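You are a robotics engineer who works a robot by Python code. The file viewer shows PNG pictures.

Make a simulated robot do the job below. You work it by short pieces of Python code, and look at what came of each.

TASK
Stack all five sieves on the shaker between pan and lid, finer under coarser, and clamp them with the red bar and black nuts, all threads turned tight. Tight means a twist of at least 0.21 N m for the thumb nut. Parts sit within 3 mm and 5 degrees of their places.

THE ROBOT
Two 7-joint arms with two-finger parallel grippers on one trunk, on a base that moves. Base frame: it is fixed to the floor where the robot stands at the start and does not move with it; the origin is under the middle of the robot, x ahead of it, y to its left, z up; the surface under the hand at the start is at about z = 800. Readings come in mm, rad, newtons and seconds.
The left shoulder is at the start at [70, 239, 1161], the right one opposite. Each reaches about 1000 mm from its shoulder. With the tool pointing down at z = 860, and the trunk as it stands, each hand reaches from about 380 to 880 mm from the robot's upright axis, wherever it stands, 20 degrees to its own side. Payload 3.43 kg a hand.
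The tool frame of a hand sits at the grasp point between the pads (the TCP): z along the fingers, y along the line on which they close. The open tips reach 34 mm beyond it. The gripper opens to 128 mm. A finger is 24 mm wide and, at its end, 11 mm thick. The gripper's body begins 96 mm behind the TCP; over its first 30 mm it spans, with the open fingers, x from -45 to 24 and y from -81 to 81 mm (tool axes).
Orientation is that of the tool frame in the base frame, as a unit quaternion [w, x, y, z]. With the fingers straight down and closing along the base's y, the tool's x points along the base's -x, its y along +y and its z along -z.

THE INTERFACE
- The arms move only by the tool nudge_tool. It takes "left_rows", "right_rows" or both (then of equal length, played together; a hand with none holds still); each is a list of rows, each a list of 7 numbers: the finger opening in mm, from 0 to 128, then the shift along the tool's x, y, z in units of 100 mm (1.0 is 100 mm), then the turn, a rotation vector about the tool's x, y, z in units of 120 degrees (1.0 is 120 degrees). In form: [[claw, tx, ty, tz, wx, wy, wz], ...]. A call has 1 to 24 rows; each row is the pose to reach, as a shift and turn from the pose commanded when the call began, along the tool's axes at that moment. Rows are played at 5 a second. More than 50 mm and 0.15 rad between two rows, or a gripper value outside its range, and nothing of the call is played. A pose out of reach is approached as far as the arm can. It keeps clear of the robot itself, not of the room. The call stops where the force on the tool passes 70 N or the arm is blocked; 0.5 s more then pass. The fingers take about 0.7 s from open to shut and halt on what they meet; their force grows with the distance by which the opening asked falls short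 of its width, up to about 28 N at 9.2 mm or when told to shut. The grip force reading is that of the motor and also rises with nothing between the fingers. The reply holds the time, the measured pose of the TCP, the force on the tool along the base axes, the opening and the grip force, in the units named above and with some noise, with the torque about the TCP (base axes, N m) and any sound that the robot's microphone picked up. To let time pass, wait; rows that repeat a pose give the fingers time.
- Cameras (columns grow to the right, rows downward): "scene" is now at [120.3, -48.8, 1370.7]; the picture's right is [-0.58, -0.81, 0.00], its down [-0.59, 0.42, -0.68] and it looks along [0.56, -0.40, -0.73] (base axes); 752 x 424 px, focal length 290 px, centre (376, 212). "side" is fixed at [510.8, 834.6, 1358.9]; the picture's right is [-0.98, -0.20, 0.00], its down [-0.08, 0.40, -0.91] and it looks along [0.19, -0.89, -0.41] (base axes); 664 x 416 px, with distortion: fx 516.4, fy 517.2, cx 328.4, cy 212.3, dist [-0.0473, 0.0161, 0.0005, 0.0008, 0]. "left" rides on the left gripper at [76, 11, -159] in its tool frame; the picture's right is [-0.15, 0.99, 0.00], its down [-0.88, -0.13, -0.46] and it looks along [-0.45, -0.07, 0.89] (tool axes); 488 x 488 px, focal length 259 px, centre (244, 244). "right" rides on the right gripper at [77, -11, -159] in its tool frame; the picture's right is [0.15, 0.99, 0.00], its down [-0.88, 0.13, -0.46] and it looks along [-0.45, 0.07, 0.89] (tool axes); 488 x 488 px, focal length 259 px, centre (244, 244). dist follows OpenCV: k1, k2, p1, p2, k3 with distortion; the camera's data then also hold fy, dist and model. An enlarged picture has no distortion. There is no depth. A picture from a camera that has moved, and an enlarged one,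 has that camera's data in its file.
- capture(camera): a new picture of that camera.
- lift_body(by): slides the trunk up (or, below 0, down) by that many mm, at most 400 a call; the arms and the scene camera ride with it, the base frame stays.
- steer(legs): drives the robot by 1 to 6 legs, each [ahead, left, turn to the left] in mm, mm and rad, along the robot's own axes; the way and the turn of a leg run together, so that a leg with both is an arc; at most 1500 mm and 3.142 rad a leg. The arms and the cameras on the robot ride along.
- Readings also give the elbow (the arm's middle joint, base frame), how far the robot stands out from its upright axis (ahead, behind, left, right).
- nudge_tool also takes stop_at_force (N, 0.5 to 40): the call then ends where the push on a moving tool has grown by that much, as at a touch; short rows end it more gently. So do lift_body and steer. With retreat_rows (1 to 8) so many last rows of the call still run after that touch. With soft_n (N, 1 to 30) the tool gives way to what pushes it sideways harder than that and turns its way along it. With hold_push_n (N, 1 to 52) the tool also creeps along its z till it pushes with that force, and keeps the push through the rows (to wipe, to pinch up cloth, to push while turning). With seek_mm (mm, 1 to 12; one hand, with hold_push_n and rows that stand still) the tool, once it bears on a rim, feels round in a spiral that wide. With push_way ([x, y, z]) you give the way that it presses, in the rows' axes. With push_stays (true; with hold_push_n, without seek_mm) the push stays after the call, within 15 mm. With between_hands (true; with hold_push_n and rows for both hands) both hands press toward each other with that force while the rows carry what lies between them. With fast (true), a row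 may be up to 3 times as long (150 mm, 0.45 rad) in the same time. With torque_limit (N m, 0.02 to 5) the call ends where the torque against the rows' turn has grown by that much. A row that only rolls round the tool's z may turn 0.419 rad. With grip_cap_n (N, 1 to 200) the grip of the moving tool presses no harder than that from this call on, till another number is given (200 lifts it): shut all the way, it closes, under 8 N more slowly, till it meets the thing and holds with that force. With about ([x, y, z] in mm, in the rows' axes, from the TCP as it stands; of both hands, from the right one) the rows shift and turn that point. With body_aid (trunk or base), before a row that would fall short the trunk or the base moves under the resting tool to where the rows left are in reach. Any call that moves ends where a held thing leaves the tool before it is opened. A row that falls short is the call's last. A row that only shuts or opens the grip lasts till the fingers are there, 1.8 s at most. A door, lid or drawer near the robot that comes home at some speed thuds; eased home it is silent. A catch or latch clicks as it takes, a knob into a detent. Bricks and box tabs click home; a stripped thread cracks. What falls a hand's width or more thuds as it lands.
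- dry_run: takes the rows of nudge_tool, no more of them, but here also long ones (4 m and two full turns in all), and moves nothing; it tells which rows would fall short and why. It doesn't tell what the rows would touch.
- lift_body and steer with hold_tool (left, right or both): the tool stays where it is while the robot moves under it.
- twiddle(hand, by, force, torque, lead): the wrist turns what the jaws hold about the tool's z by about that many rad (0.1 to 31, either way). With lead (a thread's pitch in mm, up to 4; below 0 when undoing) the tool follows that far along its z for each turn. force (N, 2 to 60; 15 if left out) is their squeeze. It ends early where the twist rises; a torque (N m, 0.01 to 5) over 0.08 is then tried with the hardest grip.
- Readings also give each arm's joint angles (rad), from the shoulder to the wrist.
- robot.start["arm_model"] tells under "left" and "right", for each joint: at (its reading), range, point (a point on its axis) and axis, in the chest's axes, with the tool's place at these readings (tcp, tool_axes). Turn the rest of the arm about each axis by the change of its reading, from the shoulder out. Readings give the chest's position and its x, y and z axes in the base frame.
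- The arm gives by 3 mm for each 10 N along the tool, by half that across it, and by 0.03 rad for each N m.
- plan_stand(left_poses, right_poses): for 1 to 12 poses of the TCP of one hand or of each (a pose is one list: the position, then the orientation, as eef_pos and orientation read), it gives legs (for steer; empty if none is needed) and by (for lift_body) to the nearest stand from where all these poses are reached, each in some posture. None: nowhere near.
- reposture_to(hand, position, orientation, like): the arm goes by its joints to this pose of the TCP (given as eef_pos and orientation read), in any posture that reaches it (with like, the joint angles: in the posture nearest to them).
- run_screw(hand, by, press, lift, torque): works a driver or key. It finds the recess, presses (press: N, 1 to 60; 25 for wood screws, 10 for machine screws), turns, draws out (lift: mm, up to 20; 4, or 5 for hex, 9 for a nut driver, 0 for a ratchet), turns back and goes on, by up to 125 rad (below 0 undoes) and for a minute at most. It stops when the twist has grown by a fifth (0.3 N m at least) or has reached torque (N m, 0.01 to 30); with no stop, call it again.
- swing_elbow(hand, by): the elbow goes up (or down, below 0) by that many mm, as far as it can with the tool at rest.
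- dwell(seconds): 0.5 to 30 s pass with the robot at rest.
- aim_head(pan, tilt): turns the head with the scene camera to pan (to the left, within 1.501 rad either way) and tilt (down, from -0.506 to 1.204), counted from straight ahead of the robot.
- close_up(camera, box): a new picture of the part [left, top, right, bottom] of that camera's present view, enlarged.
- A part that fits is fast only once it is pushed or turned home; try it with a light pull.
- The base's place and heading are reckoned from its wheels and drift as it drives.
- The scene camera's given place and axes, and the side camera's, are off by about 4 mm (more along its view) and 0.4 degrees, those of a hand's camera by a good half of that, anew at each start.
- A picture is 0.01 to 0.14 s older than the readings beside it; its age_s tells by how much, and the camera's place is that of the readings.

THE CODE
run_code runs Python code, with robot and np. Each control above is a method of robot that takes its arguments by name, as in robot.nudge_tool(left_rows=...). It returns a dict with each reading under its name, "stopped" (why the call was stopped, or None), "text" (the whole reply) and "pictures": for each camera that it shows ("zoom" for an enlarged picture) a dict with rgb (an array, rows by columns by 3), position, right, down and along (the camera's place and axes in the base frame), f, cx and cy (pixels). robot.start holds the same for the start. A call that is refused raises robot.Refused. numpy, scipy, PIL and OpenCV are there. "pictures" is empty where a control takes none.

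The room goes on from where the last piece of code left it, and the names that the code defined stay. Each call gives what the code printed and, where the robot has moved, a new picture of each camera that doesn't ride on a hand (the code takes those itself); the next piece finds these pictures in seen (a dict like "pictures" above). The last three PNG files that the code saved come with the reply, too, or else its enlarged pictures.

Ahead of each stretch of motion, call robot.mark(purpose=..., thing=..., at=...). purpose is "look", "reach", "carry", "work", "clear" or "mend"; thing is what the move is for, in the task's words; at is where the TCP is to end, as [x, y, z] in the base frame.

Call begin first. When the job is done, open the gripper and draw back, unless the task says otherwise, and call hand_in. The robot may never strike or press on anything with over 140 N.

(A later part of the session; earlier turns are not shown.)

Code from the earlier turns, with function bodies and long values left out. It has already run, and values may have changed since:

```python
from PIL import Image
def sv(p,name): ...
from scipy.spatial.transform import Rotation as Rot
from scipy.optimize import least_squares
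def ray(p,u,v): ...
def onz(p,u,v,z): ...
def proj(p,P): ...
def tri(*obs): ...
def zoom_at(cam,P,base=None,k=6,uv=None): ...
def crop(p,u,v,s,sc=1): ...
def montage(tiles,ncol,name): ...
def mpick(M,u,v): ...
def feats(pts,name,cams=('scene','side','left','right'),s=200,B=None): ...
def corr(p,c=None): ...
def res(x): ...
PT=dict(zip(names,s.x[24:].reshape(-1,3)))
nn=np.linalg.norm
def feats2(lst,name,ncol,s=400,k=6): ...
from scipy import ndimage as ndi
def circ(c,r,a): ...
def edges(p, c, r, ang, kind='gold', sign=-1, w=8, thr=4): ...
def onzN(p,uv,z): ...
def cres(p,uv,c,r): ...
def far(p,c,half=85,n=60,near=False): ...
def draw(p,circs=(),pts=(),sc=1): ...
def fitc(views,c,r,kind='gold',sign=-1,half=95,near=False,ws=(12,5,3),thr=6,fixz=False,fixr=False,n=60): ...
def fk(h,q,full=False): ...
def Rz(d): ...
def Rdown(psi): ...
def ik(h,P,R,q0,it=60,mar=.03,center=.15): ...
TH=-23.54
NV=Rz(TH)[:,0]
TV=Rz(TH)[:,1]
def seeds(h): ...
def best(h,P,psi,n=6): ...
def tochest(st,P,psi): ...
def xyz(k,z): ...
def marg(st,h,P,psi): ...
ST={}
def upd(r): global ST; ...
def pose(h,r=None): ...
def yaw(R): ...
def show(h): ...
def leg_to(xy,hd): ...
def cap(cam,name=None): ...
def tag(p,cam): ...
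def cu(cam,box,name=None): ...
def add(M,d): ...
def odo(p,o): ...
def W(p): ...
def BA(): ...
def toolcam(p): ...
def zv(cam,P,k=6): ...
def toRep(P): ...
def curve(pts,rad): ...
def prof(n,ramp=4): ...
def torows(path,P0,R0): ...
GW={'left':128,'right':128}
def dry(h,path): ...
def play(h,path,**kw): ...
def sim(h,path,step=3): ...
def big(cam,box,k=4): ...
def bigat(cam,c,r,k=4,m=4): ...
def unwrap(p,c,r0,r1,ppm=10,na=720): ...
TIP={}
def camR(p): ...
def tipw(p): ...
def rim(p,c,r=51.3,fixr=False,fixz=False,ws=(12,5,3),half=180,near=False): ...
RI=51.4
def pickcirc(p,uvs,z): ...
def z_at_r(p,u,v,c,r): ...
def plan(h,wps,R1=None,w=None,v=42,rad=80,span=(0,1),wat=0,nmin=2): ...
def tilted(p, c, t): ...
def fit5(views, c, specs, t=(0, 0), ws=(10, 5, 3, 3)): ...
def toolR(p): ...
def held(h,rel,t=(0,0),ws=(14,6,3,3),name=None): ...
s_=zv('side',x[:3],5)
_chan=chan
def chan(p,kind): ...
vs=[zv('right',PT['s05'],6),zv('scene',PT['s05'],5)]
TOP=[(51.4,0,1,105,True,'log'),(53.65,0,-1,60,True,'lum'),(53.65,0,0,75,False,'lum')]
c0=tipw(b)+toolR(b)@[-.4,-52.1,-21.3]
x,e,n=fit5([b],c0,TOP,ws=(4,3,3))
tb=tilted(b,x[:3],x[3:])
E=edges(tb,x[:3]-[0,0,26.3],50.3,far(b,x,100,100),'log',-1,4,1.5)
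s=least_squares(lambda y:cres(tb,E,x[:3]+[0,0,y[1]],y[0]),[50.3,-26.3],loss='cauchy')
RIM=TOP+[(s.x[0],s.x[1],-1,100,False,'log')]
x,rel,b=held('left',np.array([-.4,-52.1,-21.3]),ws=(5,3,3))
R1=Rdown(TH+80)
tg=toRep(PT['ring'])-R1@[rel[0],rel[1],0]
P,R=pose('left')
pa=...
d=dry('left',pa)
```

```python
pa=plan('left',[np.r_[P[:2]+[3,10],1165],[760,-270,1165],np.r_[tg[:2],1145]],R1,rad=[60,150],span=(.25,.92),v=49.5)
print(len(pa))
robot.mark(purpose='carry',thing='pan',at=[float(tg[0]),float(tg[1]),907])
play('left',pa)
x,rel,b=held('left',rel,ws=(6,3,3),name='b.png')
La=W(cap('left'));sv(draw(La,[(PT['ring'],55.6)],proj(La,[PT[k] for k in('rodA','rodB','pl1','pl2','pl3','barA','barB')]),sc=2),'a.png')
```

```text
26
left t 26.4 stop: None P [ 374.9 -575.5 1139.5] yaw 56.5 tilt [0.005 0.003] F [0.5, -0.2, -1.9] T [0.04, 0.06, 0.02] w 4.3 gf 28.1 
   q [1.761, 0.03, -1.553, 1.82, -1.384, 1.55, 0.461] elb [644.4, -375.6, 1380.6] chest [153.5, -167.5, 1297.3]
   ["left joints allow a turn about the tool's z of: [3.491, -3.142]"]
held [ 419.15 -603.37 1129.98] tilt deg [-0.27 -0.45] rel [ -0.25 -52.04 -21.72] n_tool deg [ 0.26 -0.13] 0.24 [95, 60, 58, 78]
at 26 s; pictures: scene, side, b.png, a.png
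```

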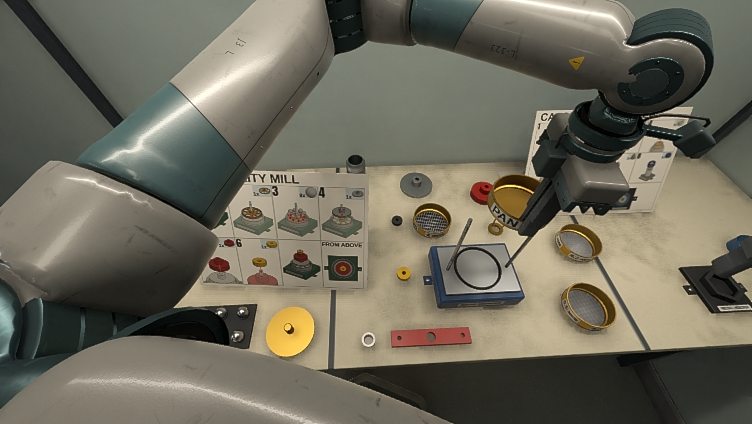

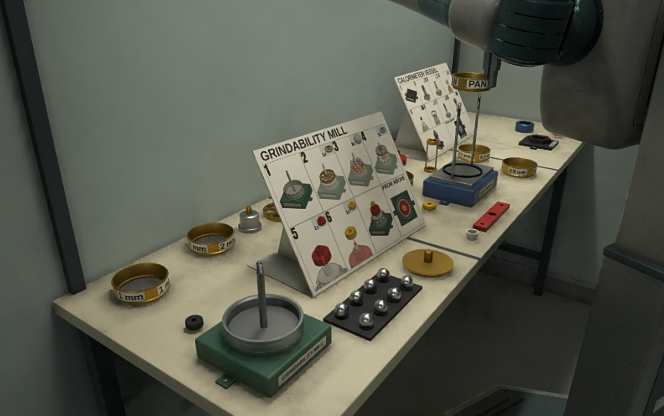

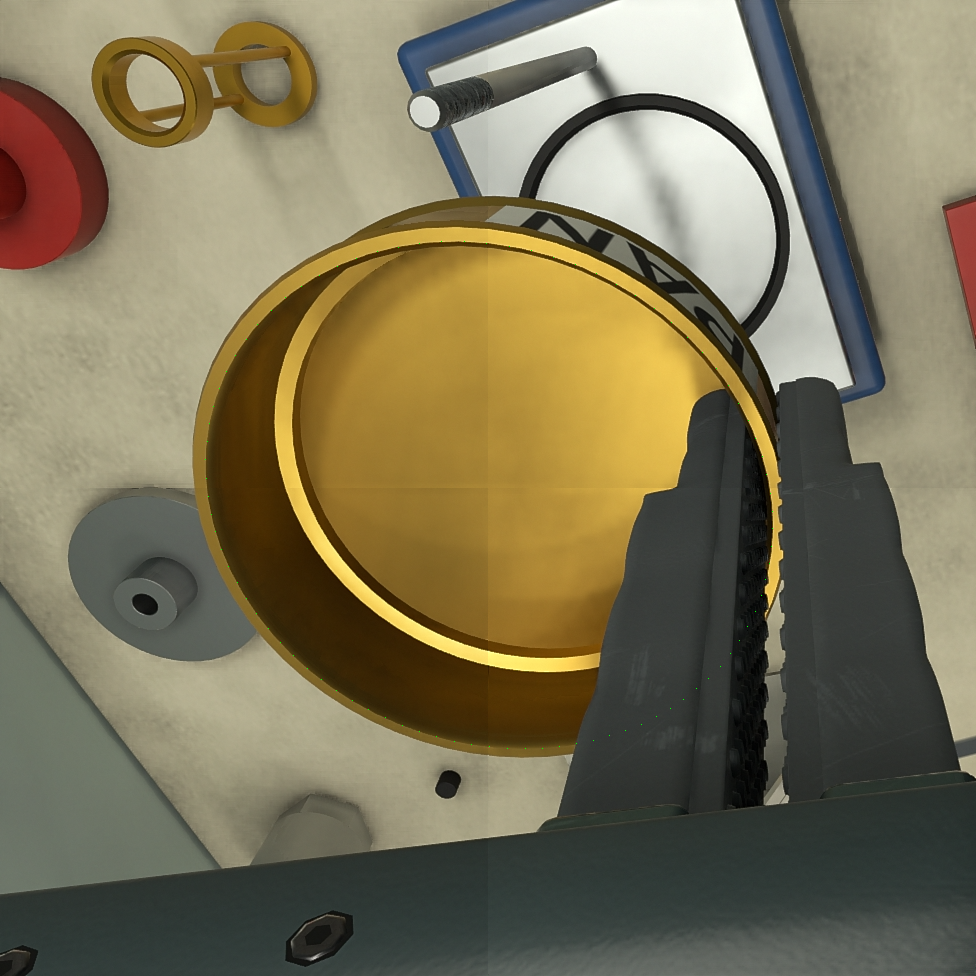

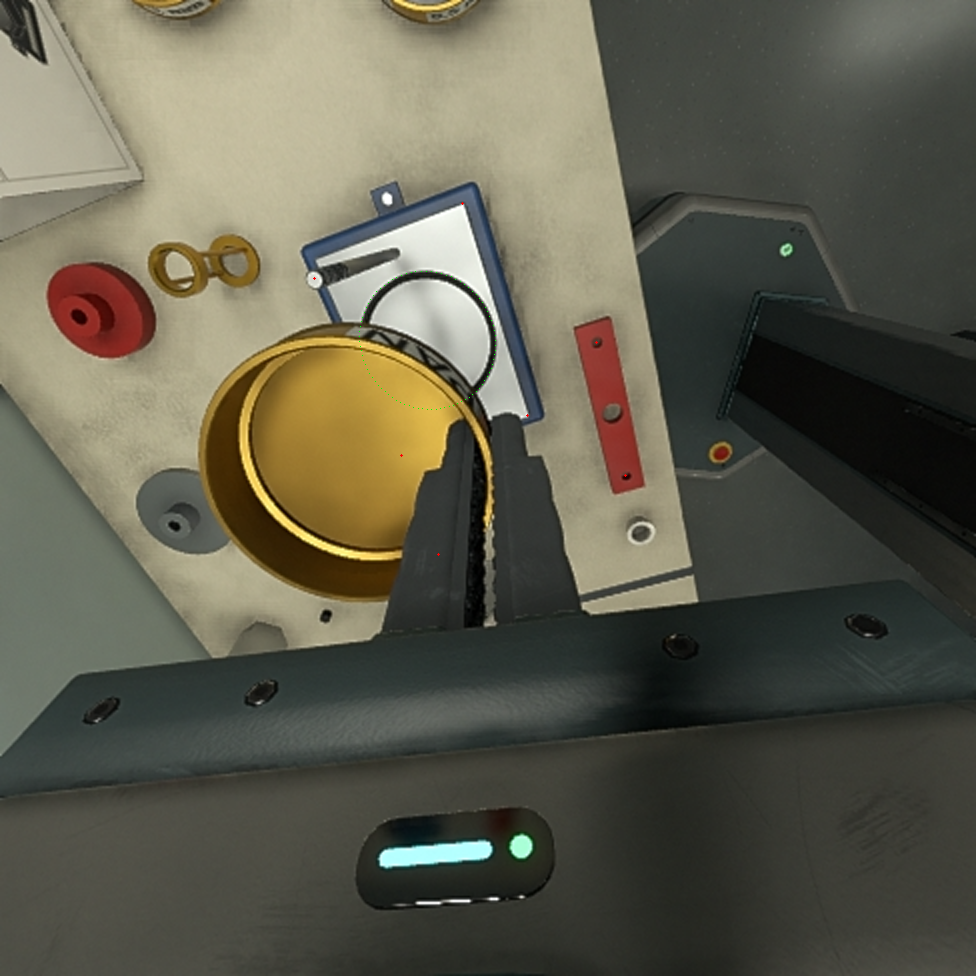

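```python
fr=fitc([b],PT['ring'],50.3,'log',-1,near=True,half=70,thr=3,ws=(8,4,3),fixz=True,fixr=True);print(fr)
print('rodB',fitc([b],PT['rodB'],2.8,'log',-1,half=180,thr=3,ws=(8,4,3),fixz=True),PT['rodB'])
def level(R,t): return Rot.from_rotvec([t[1],-t[0],0]).as_matrix()@R
def goal(h,x,target,lev=True):
    # TCP pose that puts the held circle x level at target
    P,R=pose(h);Rm=Rot.from_rotvec([x[4],-x[3],0]).as_matrix() if lev else np.eye(3)
    return np.array(target)+Rm@(P-x[:3]),Rm@R
HS=33.5
tg,R1=goal('left',x,np.r_[(fr[0][:2]+PT['ring'][:2])/2,867.8+HS+9]);print(tg)
play('left',plan('left',[tg],R1,v=36))
x,rel,b=held('left',rel,ws=(6,3,3))
La=W(cap('left'));sv(draw(La,[(PT['ring'],55.6)],proj(La,[PT[k] for k in('pl1','pl2','pl3','barA','barB','barM')]),sc=2),'a.png')
s_=zv('scene',x[:3]-[0,0,20],5);d_=zv('side',x[:3]-[0,0,20],6)
for v in (s_,d_):
    print(v['cam'],'pan',fit5([v],x[:3],TOP,ws=(5,3,3)),fitc([v],x[:3],53.65,'blue',1,half=80,thr=3,ws=(6,4,3),fixz=True,fixr=True),'ring',fitc([v],PT['ring']-[0,0,5.7],55.6,'log',1,near=True,half=70,thr=3,ws=(6,4,3),fixz=True,fixr=True))
sv(draw(s_,[(PT['ring'],55.6),(x[:3],53.65)],sc=1.5),'b.png');sv(draw(d_,[(PT['ring'],55.6),(x[:3],53.65)],sc=2),'c.png')
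```

```text
(array([ 418.526, -599.264,  867.802,   50.3  ]), 0.01, [60])
rodB (array([ 390.593, -665.712, 1070.222,    3.066]), 0.01, [60]) [ 390.218 -666.151 1070.222]
[ 374.649 -571.635  919.813]
left t 29.3 stop: None P [ 373.6 -572.2  920.4] yaw 56.6 tilt [ 0.002 -0.004] F [-0.3, 0.2, -1.3] T [0.01, 0.04, 0.04] w 4.3 gf 28.1 
   q [1.45, 0.01, -1.827, 1.792, -1.759, 1.346, 0.49] elb [643.7, -381.8, 1238.1] chest [153.1, -167.8, 1297.3]
   ["left joints allow a turn about the tool's z of: [3.491, -2.793]"]
held [ 418.2  -600.81  910.29] tilt deg [-0.12  0.  ] rel [ -0.27 -51.97 -21.75] n_tool deg [ 0.24 -0.15] 0.24 [96, 57, 58, 78]
scene pan (array([ 425.729, -616.167,  883.371,   -0.035,    0.04 ]), 0.28, [45, 25, 48]) (array([ 416.725, -600.499,  910.288,   53.65 ]), 0.13, [21]) ring (array([ 418.825, -599.478,  862.102,   55.6  ]), 0.25, [58])
side pan (array([ 417.135, -582.677,  915.723,   -0.015,    0.002]), 0.6, [70, 48, 58]) (array([ 423.264, -597.907,  910.288,   53.65 ]), 0.57, [42]) ring (array([ 419.125, -598.96 ,  862.102,   55.6  ]), 0.02, [57])
at 29 s; pictures: scene, side, a.png, b.png, c.png
```

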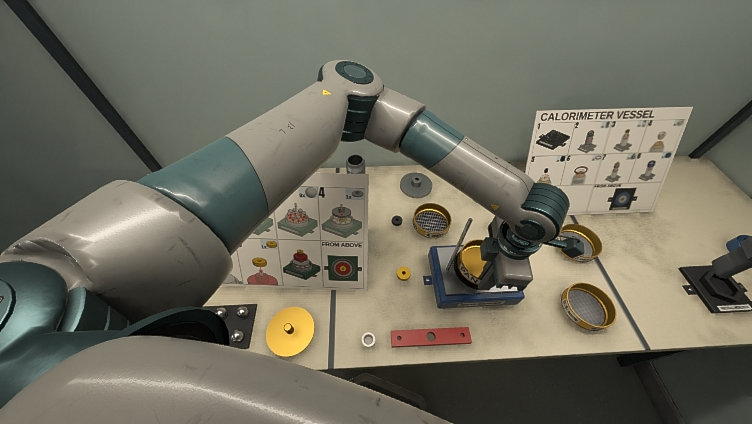

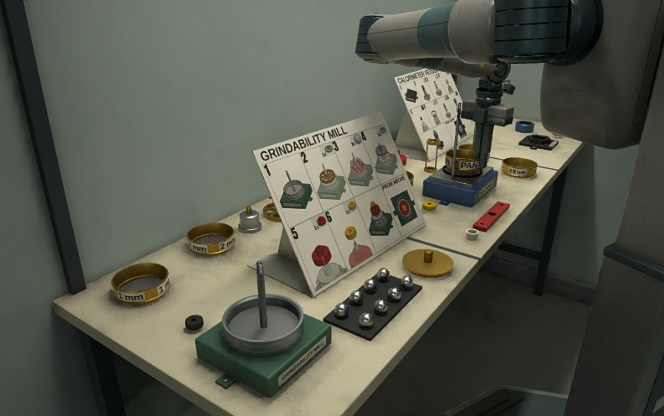

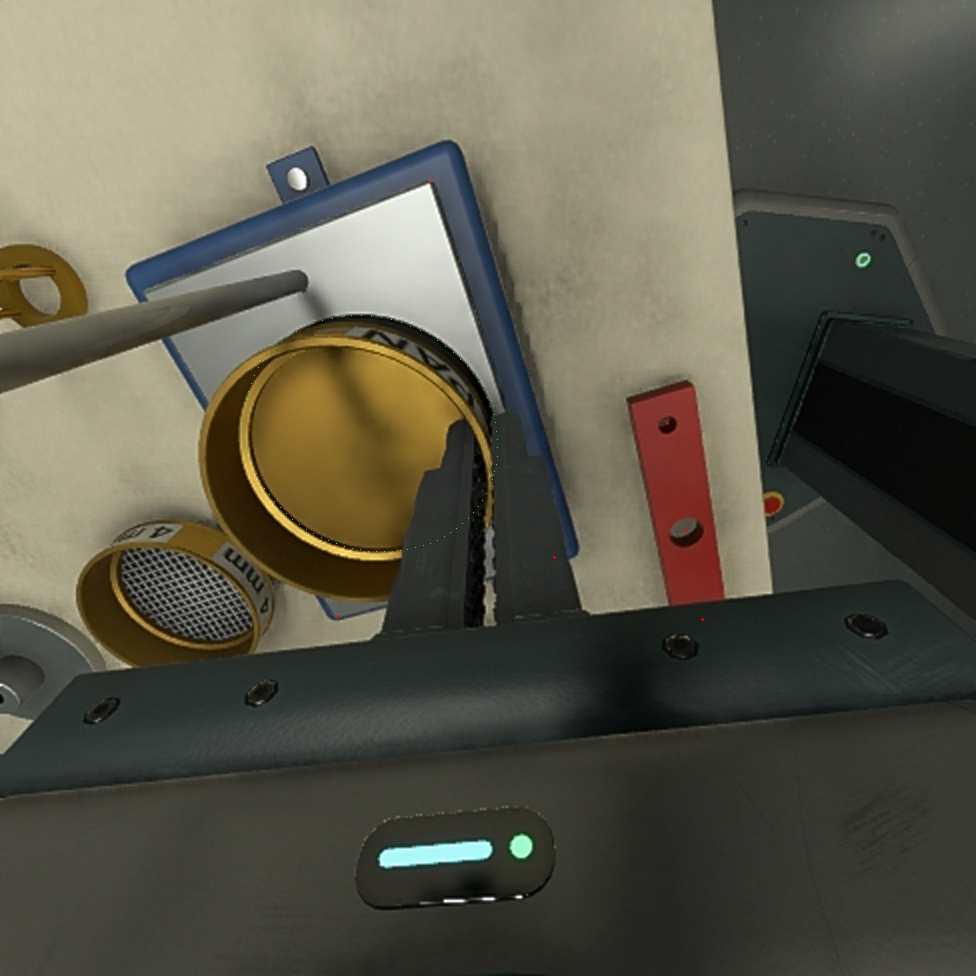

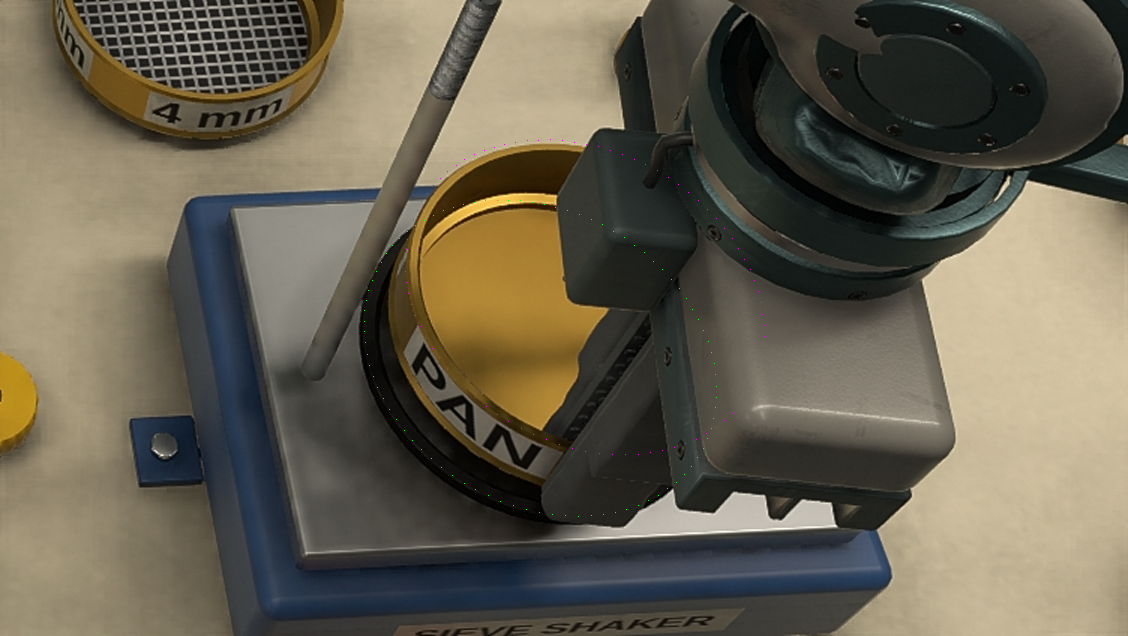

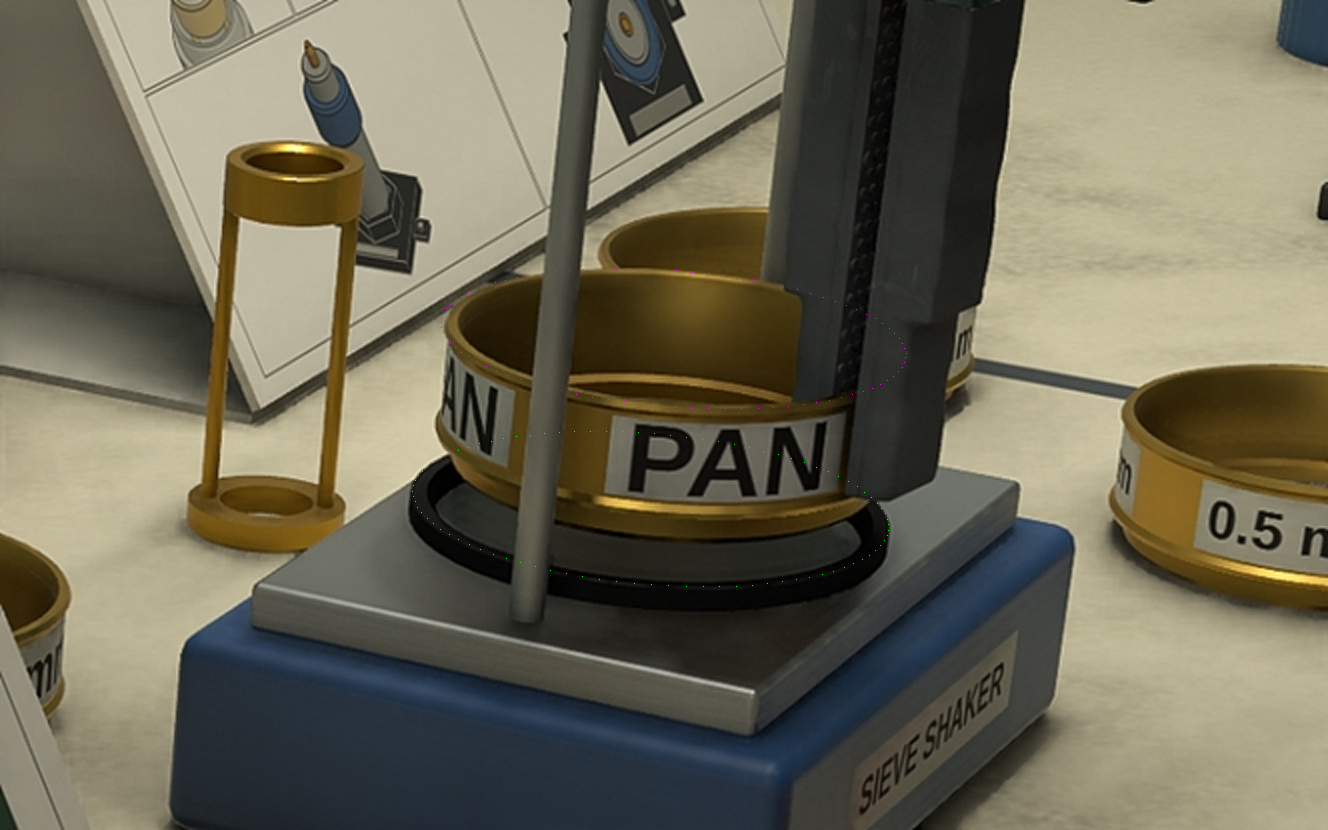

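```python
UA=(PT['rodA']-PT['rodB']);UA[2]=0;UA/=nn(UA);UN=np.array([UA[1],-UA[0],0]);EZ=np.array([0,0,1.])
def item_circ(p,c,r,sign,kind,half=180,near=False,n=40):
    a=far(p,c,half,n,near);return (circ(c,r,a),np.c_[-np.sin(a),np.cos(a),0*a],np.c_[np.cos(a),np.sin(a),0*a],sign,kind)
def item_line(a,b,out,sign,kind,n=30):
    a=np.array(a,float);b=np.array(b,float);t=(b-a)/nn(b-a)
    return (a+np.linspace(.04,.96,n)[:,None]*(b-a),np.tile(t,(n,1)),np.tile(out,(n,1)),sign,kind)
def item_rod(p,c,z0,z1,r=4.,n=30):
    d=np.r_[c[:2]-p['position'][:2],0];D=nn(d);d/=D;o=[]
    if D<r*1.5: return o
    for s in(-1,1):
        m=s*np.array([-d[1],d[0],0])*np.sqrt(1-(r/D)**2)-d*r/D
        o.append(item_line(np.r_[c[:2],z0]+r*m,np.r_[c[:2],z1]+r*m,m,0,'lum',n))
    return o
def find(p,it,w,thr=2.5):
    X,T,O,sign,kind=it;G=chan(p,kind);H,Wd=G.shape
    ok=(X-p['position'])@p['along']>20;X,T,O=X[ok],T[ok],O[ok]
    if not len(X): return np.zeros((0,3)),np.zeros((0,2)),np.zeros((0,2))
    uv=proj(p,X);t=proj(p,X+.2*T)-uv;t/=nn(t,axis=1)[:,None];n=np.c_[t[:,1],-t[:,0]];n*=np.sign((n*(proj(p,X+.2*O)-uv)).sum(1))[:,None]
    ss=np.arange(-w,w+.01,.25);A=[];B=[];N=[]
    for x,a,b in zip(X,uv,n):
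        q=a+ss[:,None]*b
        if q.min()<1 or q[:,0].max()>Wd-2 or q[:,1].max()>H-2: continue
        d=ndi.gaussian_filter1d(ndi.map_coordinates(G,[q[:,1]-.5,q[:,0]-.5],order=1),3,order=1)*4
        d=d*sign if sign else np.abs(d);i=d.argmax()
        if d[i]>thr and 3<i<len(ss)-4: A.append(x);B.append(q[i]);N.append(b)
    return np.array(A).reshape(-1,3),np.array(B).reshape(-1,2),np.array(N).reshape(-1,2)
USE=dict(bar=True,s4=True,s05=True,s02=True,nut2=True)
def marks(p):
    c=xyz('ring',861.3);I={}
    hl,hw=87.1,61.1
    for nm,u,v,l,w in(('pA',UA,UN,hl,hw),('pB',-UA,UN,hl,hw),('pF',UN,UA,hw,hl),('pN',-UN,UA,hw,hl)): I[nm]=item_line(c+u*l-v*w,c+u*l+v*w,u,-1,'lum')
    for k in('rodA','rodB'):
        for i,it in enumerate(item_rod(p,PT[k],868,1020)): I[k+str(i)]=it
    I['ring']=item_circ(p,xyz('ring',862.1),55.6,1,'lum',45,True,30)
    if USE['bar']:
        for k,r in(('barA',4.9),('barB',4.9),('barM',9.9)): I[k]=item_circ(p,PT[k],r,0,'lum',n=24)
    for k in('s4','s05','s02'):
        if USE[k]: I[k]=item_circ(p,PT[k],53.65,1,'lum',70,False,30)
    I['yellow']=item_circ(p,PT['yellow'],4.9,1,'lum',n=24)
    I['white']=item_circ(p,PT['white'],11.,1,'lum',n=24)
    return I
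def refine(p,ws=(10,5,3),sig=(.0015,.8),skip=(),verbose=True):
    for k in('lum','log'): chan(p,k)
    c=np.zeros(6)
    for w in ws:
        q=corr(p,c);F={k:find(q,it,w) for k,it in marks(q).items() if k not in skip};F={k:v for k,v in F.items() if len(v[0])>7}
        X,U,N=[np.vstack([v[i] for v in F.values()]) for i in range(3)]
        def f(c):
            r=((proj(corr(p,c),X)-U)*N).sum(1);r=np.sign(r)*np.sqrt(np.log1p(r*r))
            return np.r_[r/2.5,c[:3]/sig[0],c[3:]/sig[1]]
        c=least_squares(f,c,x_scale=[.001]*3+[1]*3).x
    q=corr(p,c)
    if verbose: print(p['cam'],'refine dpos',(q['position']-p['position']).round(2),'drot',np.degrees(c[:3]).round(2),{k:(len(v[0]),round(float(np.median(((v[1]-proj(q,v[0]))*v[2]).sum(1))),1)) for k,v in F.items()})
    return q
def fullview(h,**kw): return refine(W(big(h,[0,0,488,366],4)),**kw)
def held2(b,rel,t=(0,0),ws=(8,4,3,3),spec=None):
    x,e,n=fit5([b],tipw(b)+toolR(b)@rel,spec or RIM,t,ws);Rt=toolR(b);rel=Rt.T@(x[:3]-tipw(b))
    print('held',x[:3].round(2),'tilt deg',np.degrees(x[3:]).round(2),'rel',rel.round(2),e,n,'to axis',(PT['ring']-x[:3])[:2].round(2));return x,rel
fb=fullview('left');x,rel=held2(fb,rel)
sb=refine(W(big('scene',[360,190,640,370],4)))
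print(fitc([sb],x[:3],53.65,'lum',1,half=80,thr=3,ws=(6,4,3),fixz=True,fixr=True),fitc([sb],x[:3],51.4,'log',1,half=180,thr=1.5,ws=(4,3,3),fixz=True,fixr=True))
sv(dict(rgb=np.zeros((8,8,3),np.uint8)),'a.png')
```

```text
left refine dpos [-0.22 -0.24 -0.15] drot [0.09 0.06 0.  ] {'pA': (9, -0.2), 'pB': (30, -0.4), 'pF': (10, -0.2), 'pN': (16, -1.3), 'rodB0': (26, 0.1), 'rodB1': (28, -0.2), 'ring': (29, 1.5), 'barB': (24, 1.0), 'barM': (21, 0.1), 's4': (15, 2.1)}
held [ 417.68 -601.1   909.97] tilt deg [-0.02  0.04] rel [ -0.27 -51.97 -21.77] 0.24 [96, 56, 58, 78] to axis [1.49 1.2 ]
scene refine dpos [-0.11 -0.12  0.11] drot [ 0.   -0.01 -0.02] {'pA': (30, 0.0), 'pB': (8, -0.4), 'pF': (17, -0.3), 'pN': (30, -0.5), 'rodA0': (29, -0.2), 'rodA1': (30, -0.0), 'rodB0': (11, -0.3), 'ring': (30, 0.3), 'barA': (24, 0.7), 'barB': (24, 0.6), 'barM': (24, 1.4), 's4': (30, 0.2), 's05': (30, 0.0), 's02': (29, 0.0), 'yellow': (24, 0.5), 'white': (24, -0.3)}
(array([ 414.36 , -600.732,  909.971,   53.65 ]), 0.1, [23]) (array([ 416.441, -601.104,  909.971,   51.4  ]), 0.31, [29])
at 29 s; pictures: a.png
```

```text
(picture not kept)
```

```python
def lower(h,dxy,depth,f=5,R1=None,first=3,step=3,**kw):
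    P,R=pose(h);R1=R if R1 is None else R1
    zs=[first/2,first]+list(np.linspace(first,depth,max(2,int(np.ceil((depth-first)/step))+1))[1:])
    r=play(h,[(GW[h],P+[dxy[0],dxy[1],-z],R1) for z in zs],stop_at_force=f,**kw);print('went down',round(P[2]-pose(h)[0][2],1));return r
lower('left',[1.8,1.2],18)
fb=fullview('left');x,rel=held2(fb,rel)
d_=zv('side',x[:3]-[0,0,20],6);sv(draw(d_,[(x[:3],53.65)],sc=1.5),'a.png')
```

```text
left t 31.3 stop: stopped in row 7 (left hand): the force on the tool changed by as much as was asked; the commanded pose now lies on the row's line, as far along as the tool got P [ 376.4 -569.8  909.1] yaw 56.3 tilt [-0.001 -0.007] F [0.0, -1.0, -0.9] T [-0.04, 0.05, -0.05] w 4.3 gf 27.5 
   q [1.442, 0.017, -1.852, 1.792, -1.775, 1.319, 0.487] elb [645.5, -379.9, 1234.9] chest [153.4, -168.6, 1298.6]
   ["left joints allow a turn about the tool's z of: [3.491, -2.793]", "stopped in row 7 (left hand): the force on the tool changed by as much as was asked; the commanded pose now lies on the row's line, as far along as the tool got"]
went down 11.3
left refine dpos [-1.11 -1.11 -1.28] drot [0.07 0.05 0.03] {'pA': (8, -0.3), 'pB': (30, -0.2), 'pF': (11, -0.1), 'pN': (16, -1.3), 'rodB0': (23, 0.0), 'rodB1': (25, -0.2), 'ring': (27, 1.7), 'barB': (24, 1.0), 'barM': (17, -0.2), 's4': (13, 1.9)}
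held [ 420.36 -599.    898.72] tilt deg [0.14 0.21] rel [  0.   -51.99 -21.91] 0.22 [94, 57, 58, 79] to axis [-1.19 -0.9 ]
at 31 s; pictures: scene, side, a.png
```

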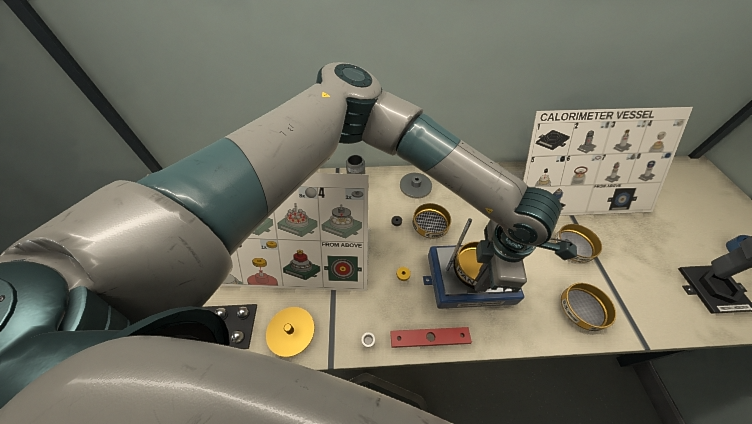

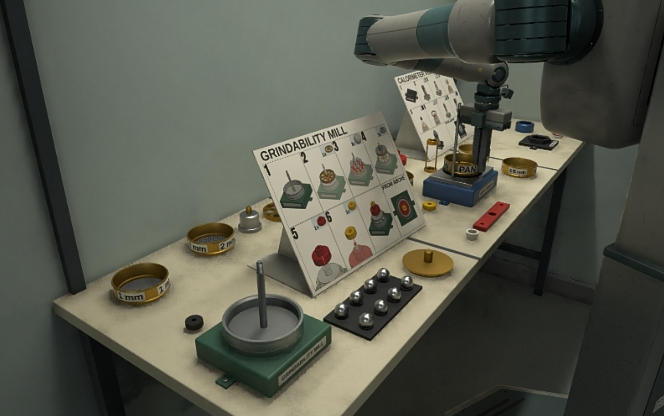

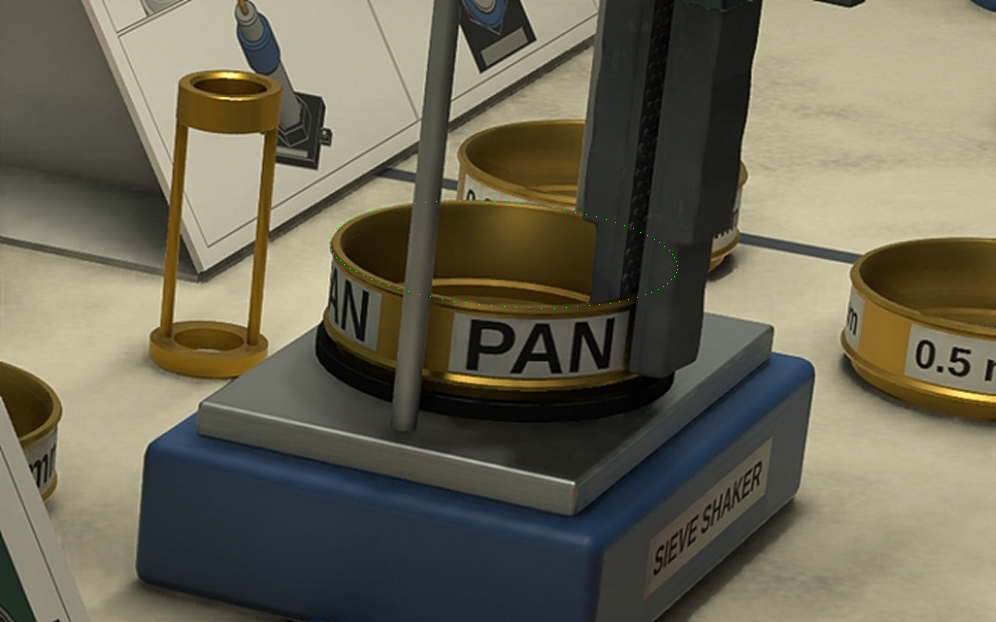

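```python
lower('left',[-1.2,-0.9],7,first=1,step=1.5,f=6)
fb=fullview('left');x,rel=held2(fb,rel)
d_=zv('side',x[:3]-[0,0,20],6);sv(draw(d_,[(x[:3],53.65)],sc=1.5),'a.png')
```

```text
left t 33.1 stop: stopped in row 6 (left hand): the force on the tool changed by as much as was asked; the commanded pose now lies on the row's line, as far along as the tool got P [ 376.1 -571.1  906.8] yaw 56.6 tilt [ 0.    -0.004] F [-0.3, 0.3, -0.4] T [0.01, 0.07, 0.0] w 4.3 gf 28.0 
   q [1.438, 0.012, -1.854, 1.782, -1.773, 1.321, 0.485] elb [641.2, -381.4, 1239.0] chest [153.4, -168.2, 1298.6]
   ["left joints allow a turn about the tool's z of: [3.491, -2.793]", "stopped in row 6 (left hand): the force on the tool changed by as much as was asked; the commanded pose now lies on the row's line, as far along as the tool got"]
went down 2.3
left refine dpos [-0.08 -0.18 -1.04] drot [ 0.1  -0.06  0.04] {'pA': (8, 1.2), 'pB': (30, -0.3), 'pF': (11, 1.1), 'pN': (16, -0.8), 'rodB0': (23, 0.2), 'rodB1': (25, -0.2), 'ring': (28, 1.6), 'barB': (24, 1.2), 'barM': (20, 0.1), 's4': (13, -0.5)}
held [ 419.83 -599.34  896.94] tilt deg [-0.18  0.1 ] rel [ -0.2  -51.96 -21.88] 0.23 [93, 55, 59, 79] to axis [-0.66 -0.56]
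at 33 s; pictures: scene, side, a.png
```

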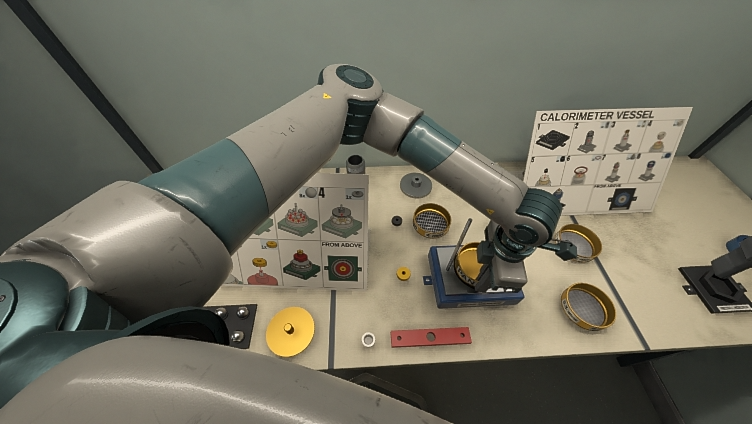

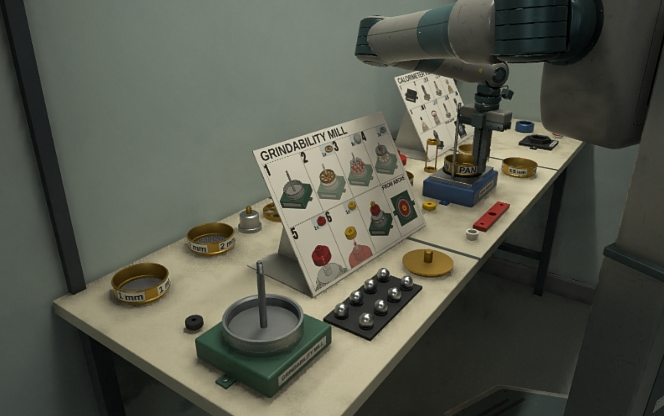

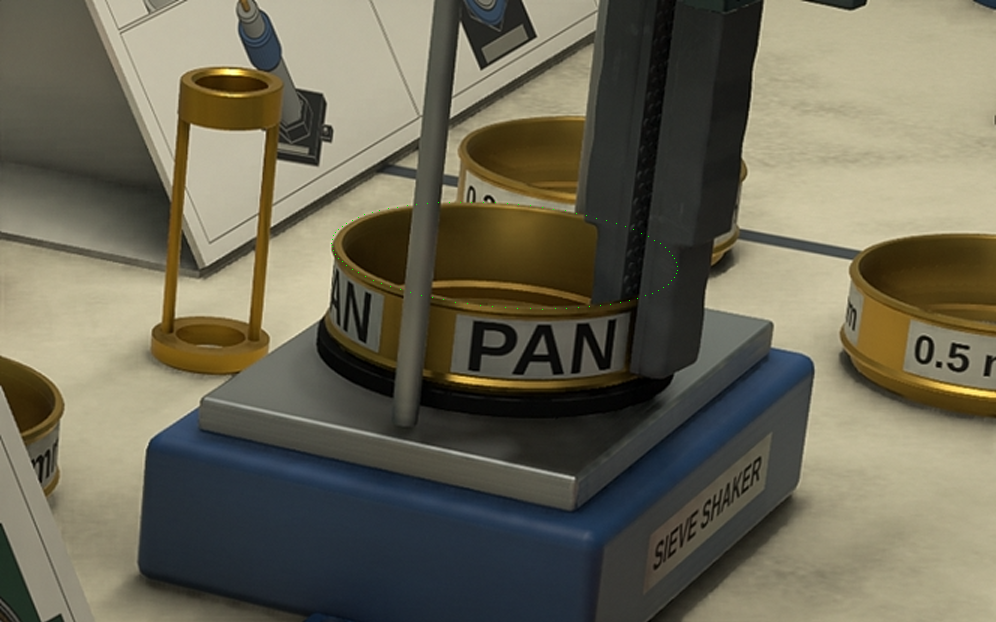

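```python
def settle(pa,n=1): return pa+[pa[-1]]*n
P,R=pose('left')
robot.mark(purpose='clear',thing='pan',at=[float(P[0]),float(P[1]),1130])
pa=[(36,P,R)]+plan('left',[np.r_[P[:2],1130]],w=36,v=45)
play('left',pa)
RL=Rdown(TH+80);tg=toRep(PT['s1'])+RL@[0,52,0]
pa=plan('left',[[470,-490,1160],[760,-270,1160],np.r_[tg[:2],1150],np.r_[tg[:2],895]],RL,rad=[50,150,130],v=49.5)
print(len(pa),[p[1].round().tolist() for p in pa]);d=dry('left',pa);print(d)
if d=='every row is in reach':
    robot.mark(purpose='reach',thing='1 mm sieve',at=[float(tg[0]),float(tg[1]),845])
    play('left',pa)
sb=refine(W(big('scene',[360,190,640,370],4)))
x_,e,n=fit5([sb],xyz('ring',896.3),RIM,ws=(5,3,3));print(x_,np.degrees(x_[3:]),e,n)
print(fitc([sb],xyz('ring',896.3),51.4,'log',1,half=110,near=True,thr=1.5,ws=(4,3,3),fixz=True,fixr=True))
sv(zv('side',xyz('ring',880),6),'a.png')
```

```text
left t 35.6 stop: None P [ 375.6 -569.7 1129.9] yaw 56.6 tilt [ 0.    -0.004] F [0.6, -0.3, 0.2] T [-0.04, 0.03, 0.0] w 35.6 gf 0.1 
   q [1.738, 0.047, -1.559, 1.857, -1.412, 1.541, 0.48] elb [652.7, -370.8, 1370.9] chest [153.4, -168.1, 1298.7]
   ["left joints allow a turn about the tool's z of: [3.491, -3.142]"]
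26 [[382.0, -565.0, 1132.0], [400.0, -549.0, 1138.0], [431.0, -523.0, 1147.0], [468.0, -492.0, 1157.0], [507.0, -462.0, 1160.0], [546.0, -432.0, 1160.0], [585.0, -402.0, 1160.0], [625.0, -373.0, 1160.0], [664.0, -342.0, 1160.0], [701.0, -310.0, 1160.0], [737.0, -276.0, 1159.0], [770.0, -240.0, 1159.0], [802.0, -202.0, 1158.0], [831.0, -162.0, 1157.0], [859.0, -121.0, 1156.0], [886.0, -80.0, 1155.0], [913.0, -39.0, 1154.0], [940.0, 3.0, 1152.0], [967.0, 43.0, 1141.0], [988.0, 75.0, 1111.0], [1000.0, 93.0, 1067.0], [1003.0, 98.0, 1018.0], [1003.0, 98.0, 969.0], [1003.0, 98.0, 928.0], [1003.0, 98.0, 903.0], [1003.0, 98.0, 895.0]]
every row is in reach
left t 42.7 stop: None P [1001.6   97.9  894.5] yaw 56.6 tilt [-0.002 -0.005] F [0.3, 0.7, -0.1] T [-0.02, -0.02, 0.04] w 35.6 gf 0.1 
   q [1.258, 1.55, -1.745, 1.239, -1.401, 1.105, -1.681] elb [713.6, 210.1, 1278.8] chest [153.5, -164.1, 1295.4]
   ["left joints allow a turn about the tool's z of: [1.222, -4.538]"]
scene refine dpos [-0.09 -0.04  0.16] drot [ 0.   -0.01 -0.02] {'pA': (30, 0.0), 'pB': (28, -0.3), 'pF': (16, -0.5), 'pN': (30, -0.5), 'rodA0': (30, -0.2), 'rodA1': (30, -0.0), 'rodB0': (30, -0.2), 'rodB1': (30, -0.3), 'ring': (30, 0.3), 'barA': (24, 0.6), 'barB': (24, 0.5), 'barM': (24, 1.3), 's4': (30, 0.2), 's05': (30, 0.1), 's02': (28, 0.1), 'yellow': (24, 0.5), 'white': (24, -0.2)}
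[ 420.496 -601.958  892.74    -0.003    0.005] [-0.199  0.268] 0.24 [105, 60, 75, 99]
(array([ 419.572, -599.875,  896.3  ,   51.4  ]), 0.23, [60])
at 43 s; pictures: scene, side, a.png
```

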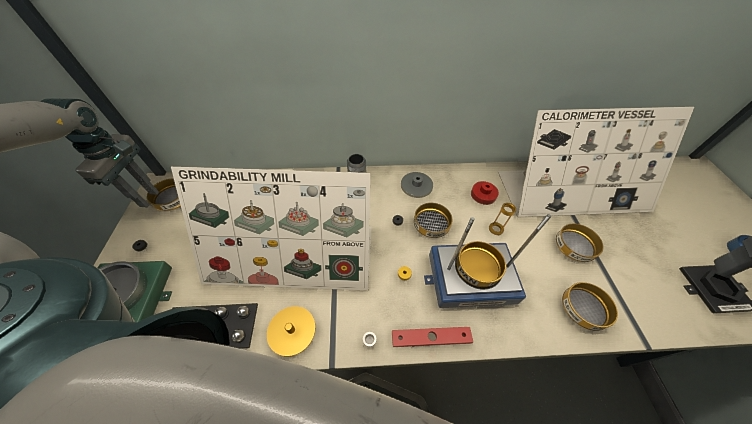

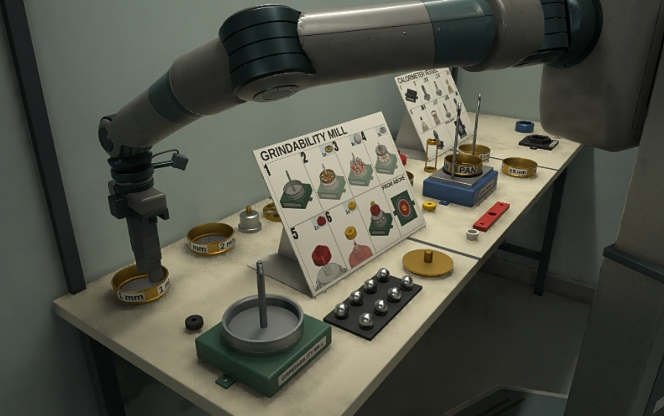

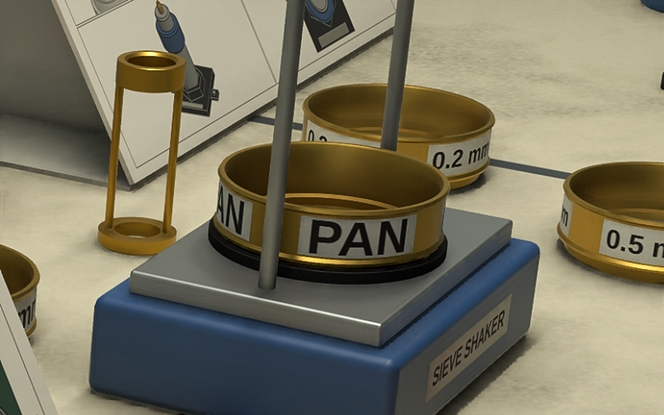

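```python
def check_stack(z,name='a.png'):
    sb=refine(W(big('scene',[360,170,640,370],4)),verbose=False);d_=zv('side',xyz('ring',z-10),6)
    x_,e,n=fit5([sb,d_],xyz('ring',z),RIM,ws=(6,3,3));print('stack top',x_[:3].round(2),'off',(x_[:2]-PT['ring'][:2]).round(2),'tilt',np.degrees(x_[3:]).round(2),e,n)
    sv(d_,name);return x_
top=check_stack(896)
RR=Rdown(TH-80);tg=toRep(PT['s02'])+RR@[0,-52,0]
pa=plan('right',[np.r_[tg[:2],990],np.r_[tg[:2],890]],RR,w=36,rad=70,span=(0,.8),v=45)
d=dry('right',pa);print(len(pa),d)
if d=='every row is in reach':
    robot.mark(purpose='reach',thing='0.2 mm sieve',at=[float(tg[0]),float(tg[1]),846])
    play('right',pa)
    b=bigat('right',PT['s02'],56);x,e,n=fit5([b],PT['s02'],RIM,ws=(12,5,3,3));print(x,e,n,'tip',tipw(b),'rel',toolR(b).T@(x[:3]-tipw(b)))
    sv(draw(b,[(x[:3],53.65)]),'b.png')
```

```text
stack top [ 419.42 -599.64  896.79] off [0.25 0.26] tilt [ 0.06 -0.17] 0.28 [105, 60, 75, 100, 100, 49, 71, 70]
12 right hand would fall short: row 10, 11, 12 (row 10: joint 1, 2 at its end (1 is at the shoulder); short by 32.0 mm and 0.0 rad; another posture of the arm reaches the last pose; with body_aid the robot looks for a place from which the rows are in reach)
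at 43 s; pictures: scene, side, a.png
```

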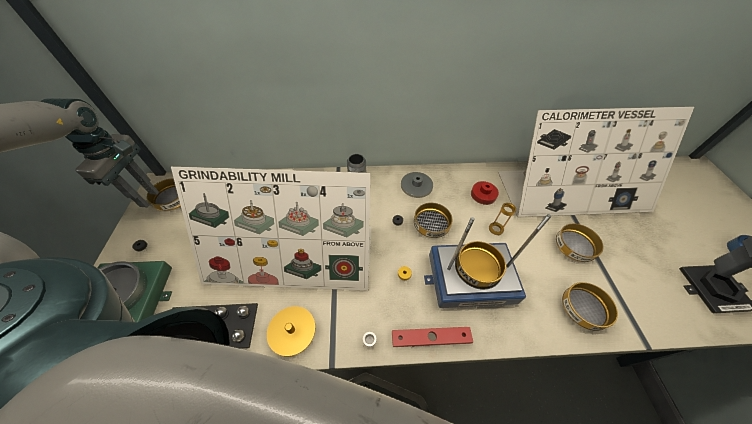

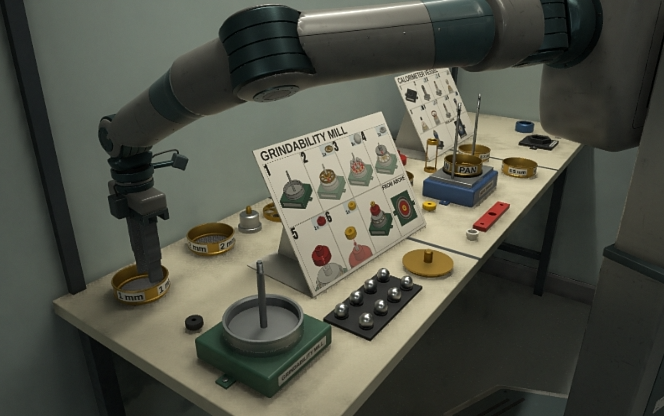

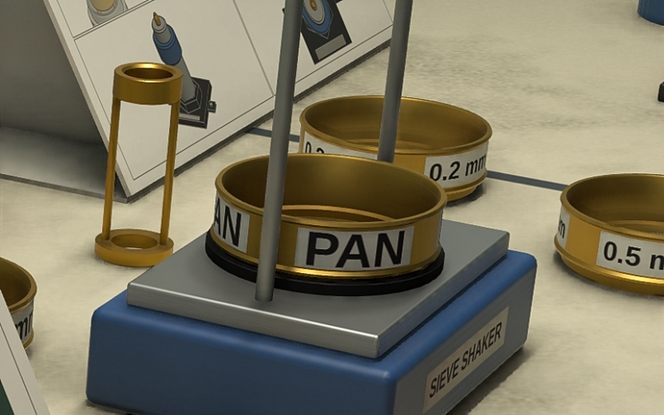

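```python
def ikw(h,P,R,seed,**kw):
    Cp=np.array(ST['chest position']);Ca=np.array(ST['chest axes']);q,e,m,el=ik(h,Ca@(np.array(P)-Cp),Ca@R,seed,**kw);return q,e,m,Ca.T@el+Cp
def fkw(h,q):
    Cp=np.array(ST['chest position']);Ca=np.array(ST['chest axes']);P,R,pts,_=fk(h,q,True);return Ca.T@P+Cp,Ca.T@R,pts@Ca+Cp
qn=np.array(ST['right_joint angles'])
for z in (1100,1020):
  for sd in ([1.2,.8,-1.3,1.6,-1.5,1.6,-1.],[1.5,.8,-1.6,1.6,-1.5,1.5,-1.]):
    q,e,m,el=ikw('right',np.r_[tg[:2],z],RR,sd);print(z,q.round(2),e,m,el.round())
    for u in np.linspace(0,1,6):
        P,R,pts=fkw('right',qn+(q-qn)*u);print('   ',P.round(),'n,t',round(P@NV),round(P@TV),R[:,2].round(2))
S=W(cap('scene'))
for uv,z in (((537,111),1066),((692,108),1066),((521,216),802),((654,211),802)): P=onz(S,*uv,z);print('card2',P.round(),round(P@NV),round(P@TV))
P=onz(S,496,229,806);print('cage',P.round(),round(P@NV),round(P@TV))
```

```text
1100 [ 1.73  0.88 -1.73  1.49 -1.46  1.55 -1.56] 3.7696608887918935e-13 0.46057504438150665 [  -5. -801. 1341.]
    [ 145. -761. 1191.] n,t 437 -639 [ 0. -0. -1.]
    [  70. -823. 1166.] n,t 392 -727 [ 0.16  0.03 -0.99]
    [  68. -850. 1097.] n,t 402 -752 [ 0.29  0.12 -0.95]
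    [ 143. -862. 1042.] n,t 476 -733 [ 0.31  0.22 -0.92]
    [ 243. -874. 1039.] n,t 572 -704 [ 0.2   0.22 -0.96]
    [ 316. -909. 1100.] n,t 652 -707 [-0.  0. -1.]
1100 [ 1.73  0.88 -1.73  1.49 -1.46  1.55 -1.56] 4.491821486439255e-13 0.4606134856847526 [  -5. -801. 1341.]
    [ 145. -761. 1191.] n,t 437 -639 [ 0. -0. -1.]
    [  70. -823. 1166.] n,t 392 -727 [ 0.16  0.03 -0.99]
    [  68. -850. 1097.] n,t 402 -752 [ 0.29  0.12 -0.95]
    [ 143. -862. 1042.] n,t 476 -733 [ 0.31  0.22 -0.92]
    [ 243. -874. 1039.] n,t 572 -704 [ 0.2   0.22 -0.96]
    [ 316. -909. 1100.] n,t 652 -707 [-0.  0. -1.]
1020 [ 1.57  0.88 -1.68  1.49 -1.56  1.46 -1.56] 2.4235099466453227e-13 0.5454819029018512 [  -4. -803. 1293.]
    [ 145. -761. 1191.] n,t 437 -639 [ 0. -0. -1.]
    [  70. -826. 1158.] n,t 395 -730 [ 0.15  0.02 -0.99]
    [  64. -856. 1080.] n,t 400 -759 [ 0.27  0.1  -0.96]
    [ 133. -866. 1008.] n,t 468 -741 [ 0.29  0.19 -0.94]
    [ 233. -875.  983.] n,t 563 -709 [ 0.19  0.2  -0.96]
    [ 316. -909. 1020.] n,t 652 -707 [-0.  0. -1.]
1020 [ 1.57  0.88 -1.68  1.49 -1.56  1.46 -1.56] 2.8424917203254974e-13 0.5456194776830674 [  -4. -803. 1293.]
    [ 145. -761. 1191.] n,t 437 -639 [ 0. -0. -1.]
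    [  70. -826. 1158.] n,t 395 -730 [ 0.15  0.02 -0.99]
    [  64. -856. 1079.] n,t 400 -759 [ 0.27  0.1  -0.96]
    [ 133. -866. 1008.] n,t 468 -741 [ 0.29  0.19 -0.94]
    [ 233. -875.  983.] n,t 563 -709 [ 0.19  0.2  -0.96]
    [ 316. -909. 1020.] n,t 652 -707 [-0.  0. -1.]
card2 [ 649. -899. 1066.] 955 -565
card2 [  480. -1278.  1066.] 951 -980
card2 [ 512. -858.  802.] 812 -582
card2 [  345. -1239.   802.] 811 -998
cage [ 508. -756.  806.] 767 -490
at 43 s; pictures: none, as the robot has not moved
```

```python
def quat(R):
    x,y,z,w=Rot.from_matrix(R).as_quat();return [float(w),float(x),float(y),float(z)]
q,e,m,el=ikw('right',np.r_[tg[:2],1000],RR,[1.4,.88,-1.5,1.5,-1.5,1.5,-1.5],center=0)
robot.mark(purpose='reach',thing='0.2 mm sieve',at=[float(tg[0]),float(tg[1]),846])
r=upd(robot.reposture_to(hand='right',position=[float(tg[0]),float(tg[1]),1000.],orientation=quat(RR),like=[float(a) for a in q]));show('right')
pa=plan('right',[np.r_[tg[:2],890]],RR,w=36,v=35)
d=dry('right',pa);print(len(pa),d)
if d=='every row is in reach' and not ST['stopped']:
    play('right',pa)
    b=bigat('right',PT['s02'],56);x,e,n=fit5([b],PT['s02'],RIM,ws=(12,5,3,3));print(x,e,n,'tip',tipw(b),'rel',toolR(b).T@(x[:3]-tipw(b)))
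    sv(draw(b,[(x[:3],53.65)]),'b.png')
```

```text
right t 48.3 stop: None P [ 316.7 -909.3  999.3] yaw -103.4 tilt [-0.003 -0.003] F [0.3, 0.2, -0.5] T [0.05, 0.01, 0.03] w 128.1 gf 0.1 
   q [1.431, 0.887, -1.506, 1.496, -1.658, 1.522, -1.553] elb [-8.0, -805.7, 1258.4] chest [154.7, -165.9, 1295.0]
6 every row is in reach
right t 50.8 stop: None P [ 315.4 -910.   890. ] yaw -103.4 tilt [0.004 0.005] F [-0.1, 0.4, 0.3] T [-0.03, -0.03, 0.01] w 36.5 gf 0.0 
   q [1.271, 0.85, -1.534, 1.41, -1.735, 1.349, -1.587] elb [3.8, -794.6, 1205.2] chest [154.6, -165.9, 1295.0]
   ["right joints allow a turn about the tool's z of: [4.538, -1.396]"]
[ 366.003 -920.486  833.172   -0.002    0.001] 0.01 [105, 60, 58, 67] tip [ 315.889 -908.464  858.216] rel [-0.238 51.5   25.115]
at 51 s; pictures: scene, side, b.png
```

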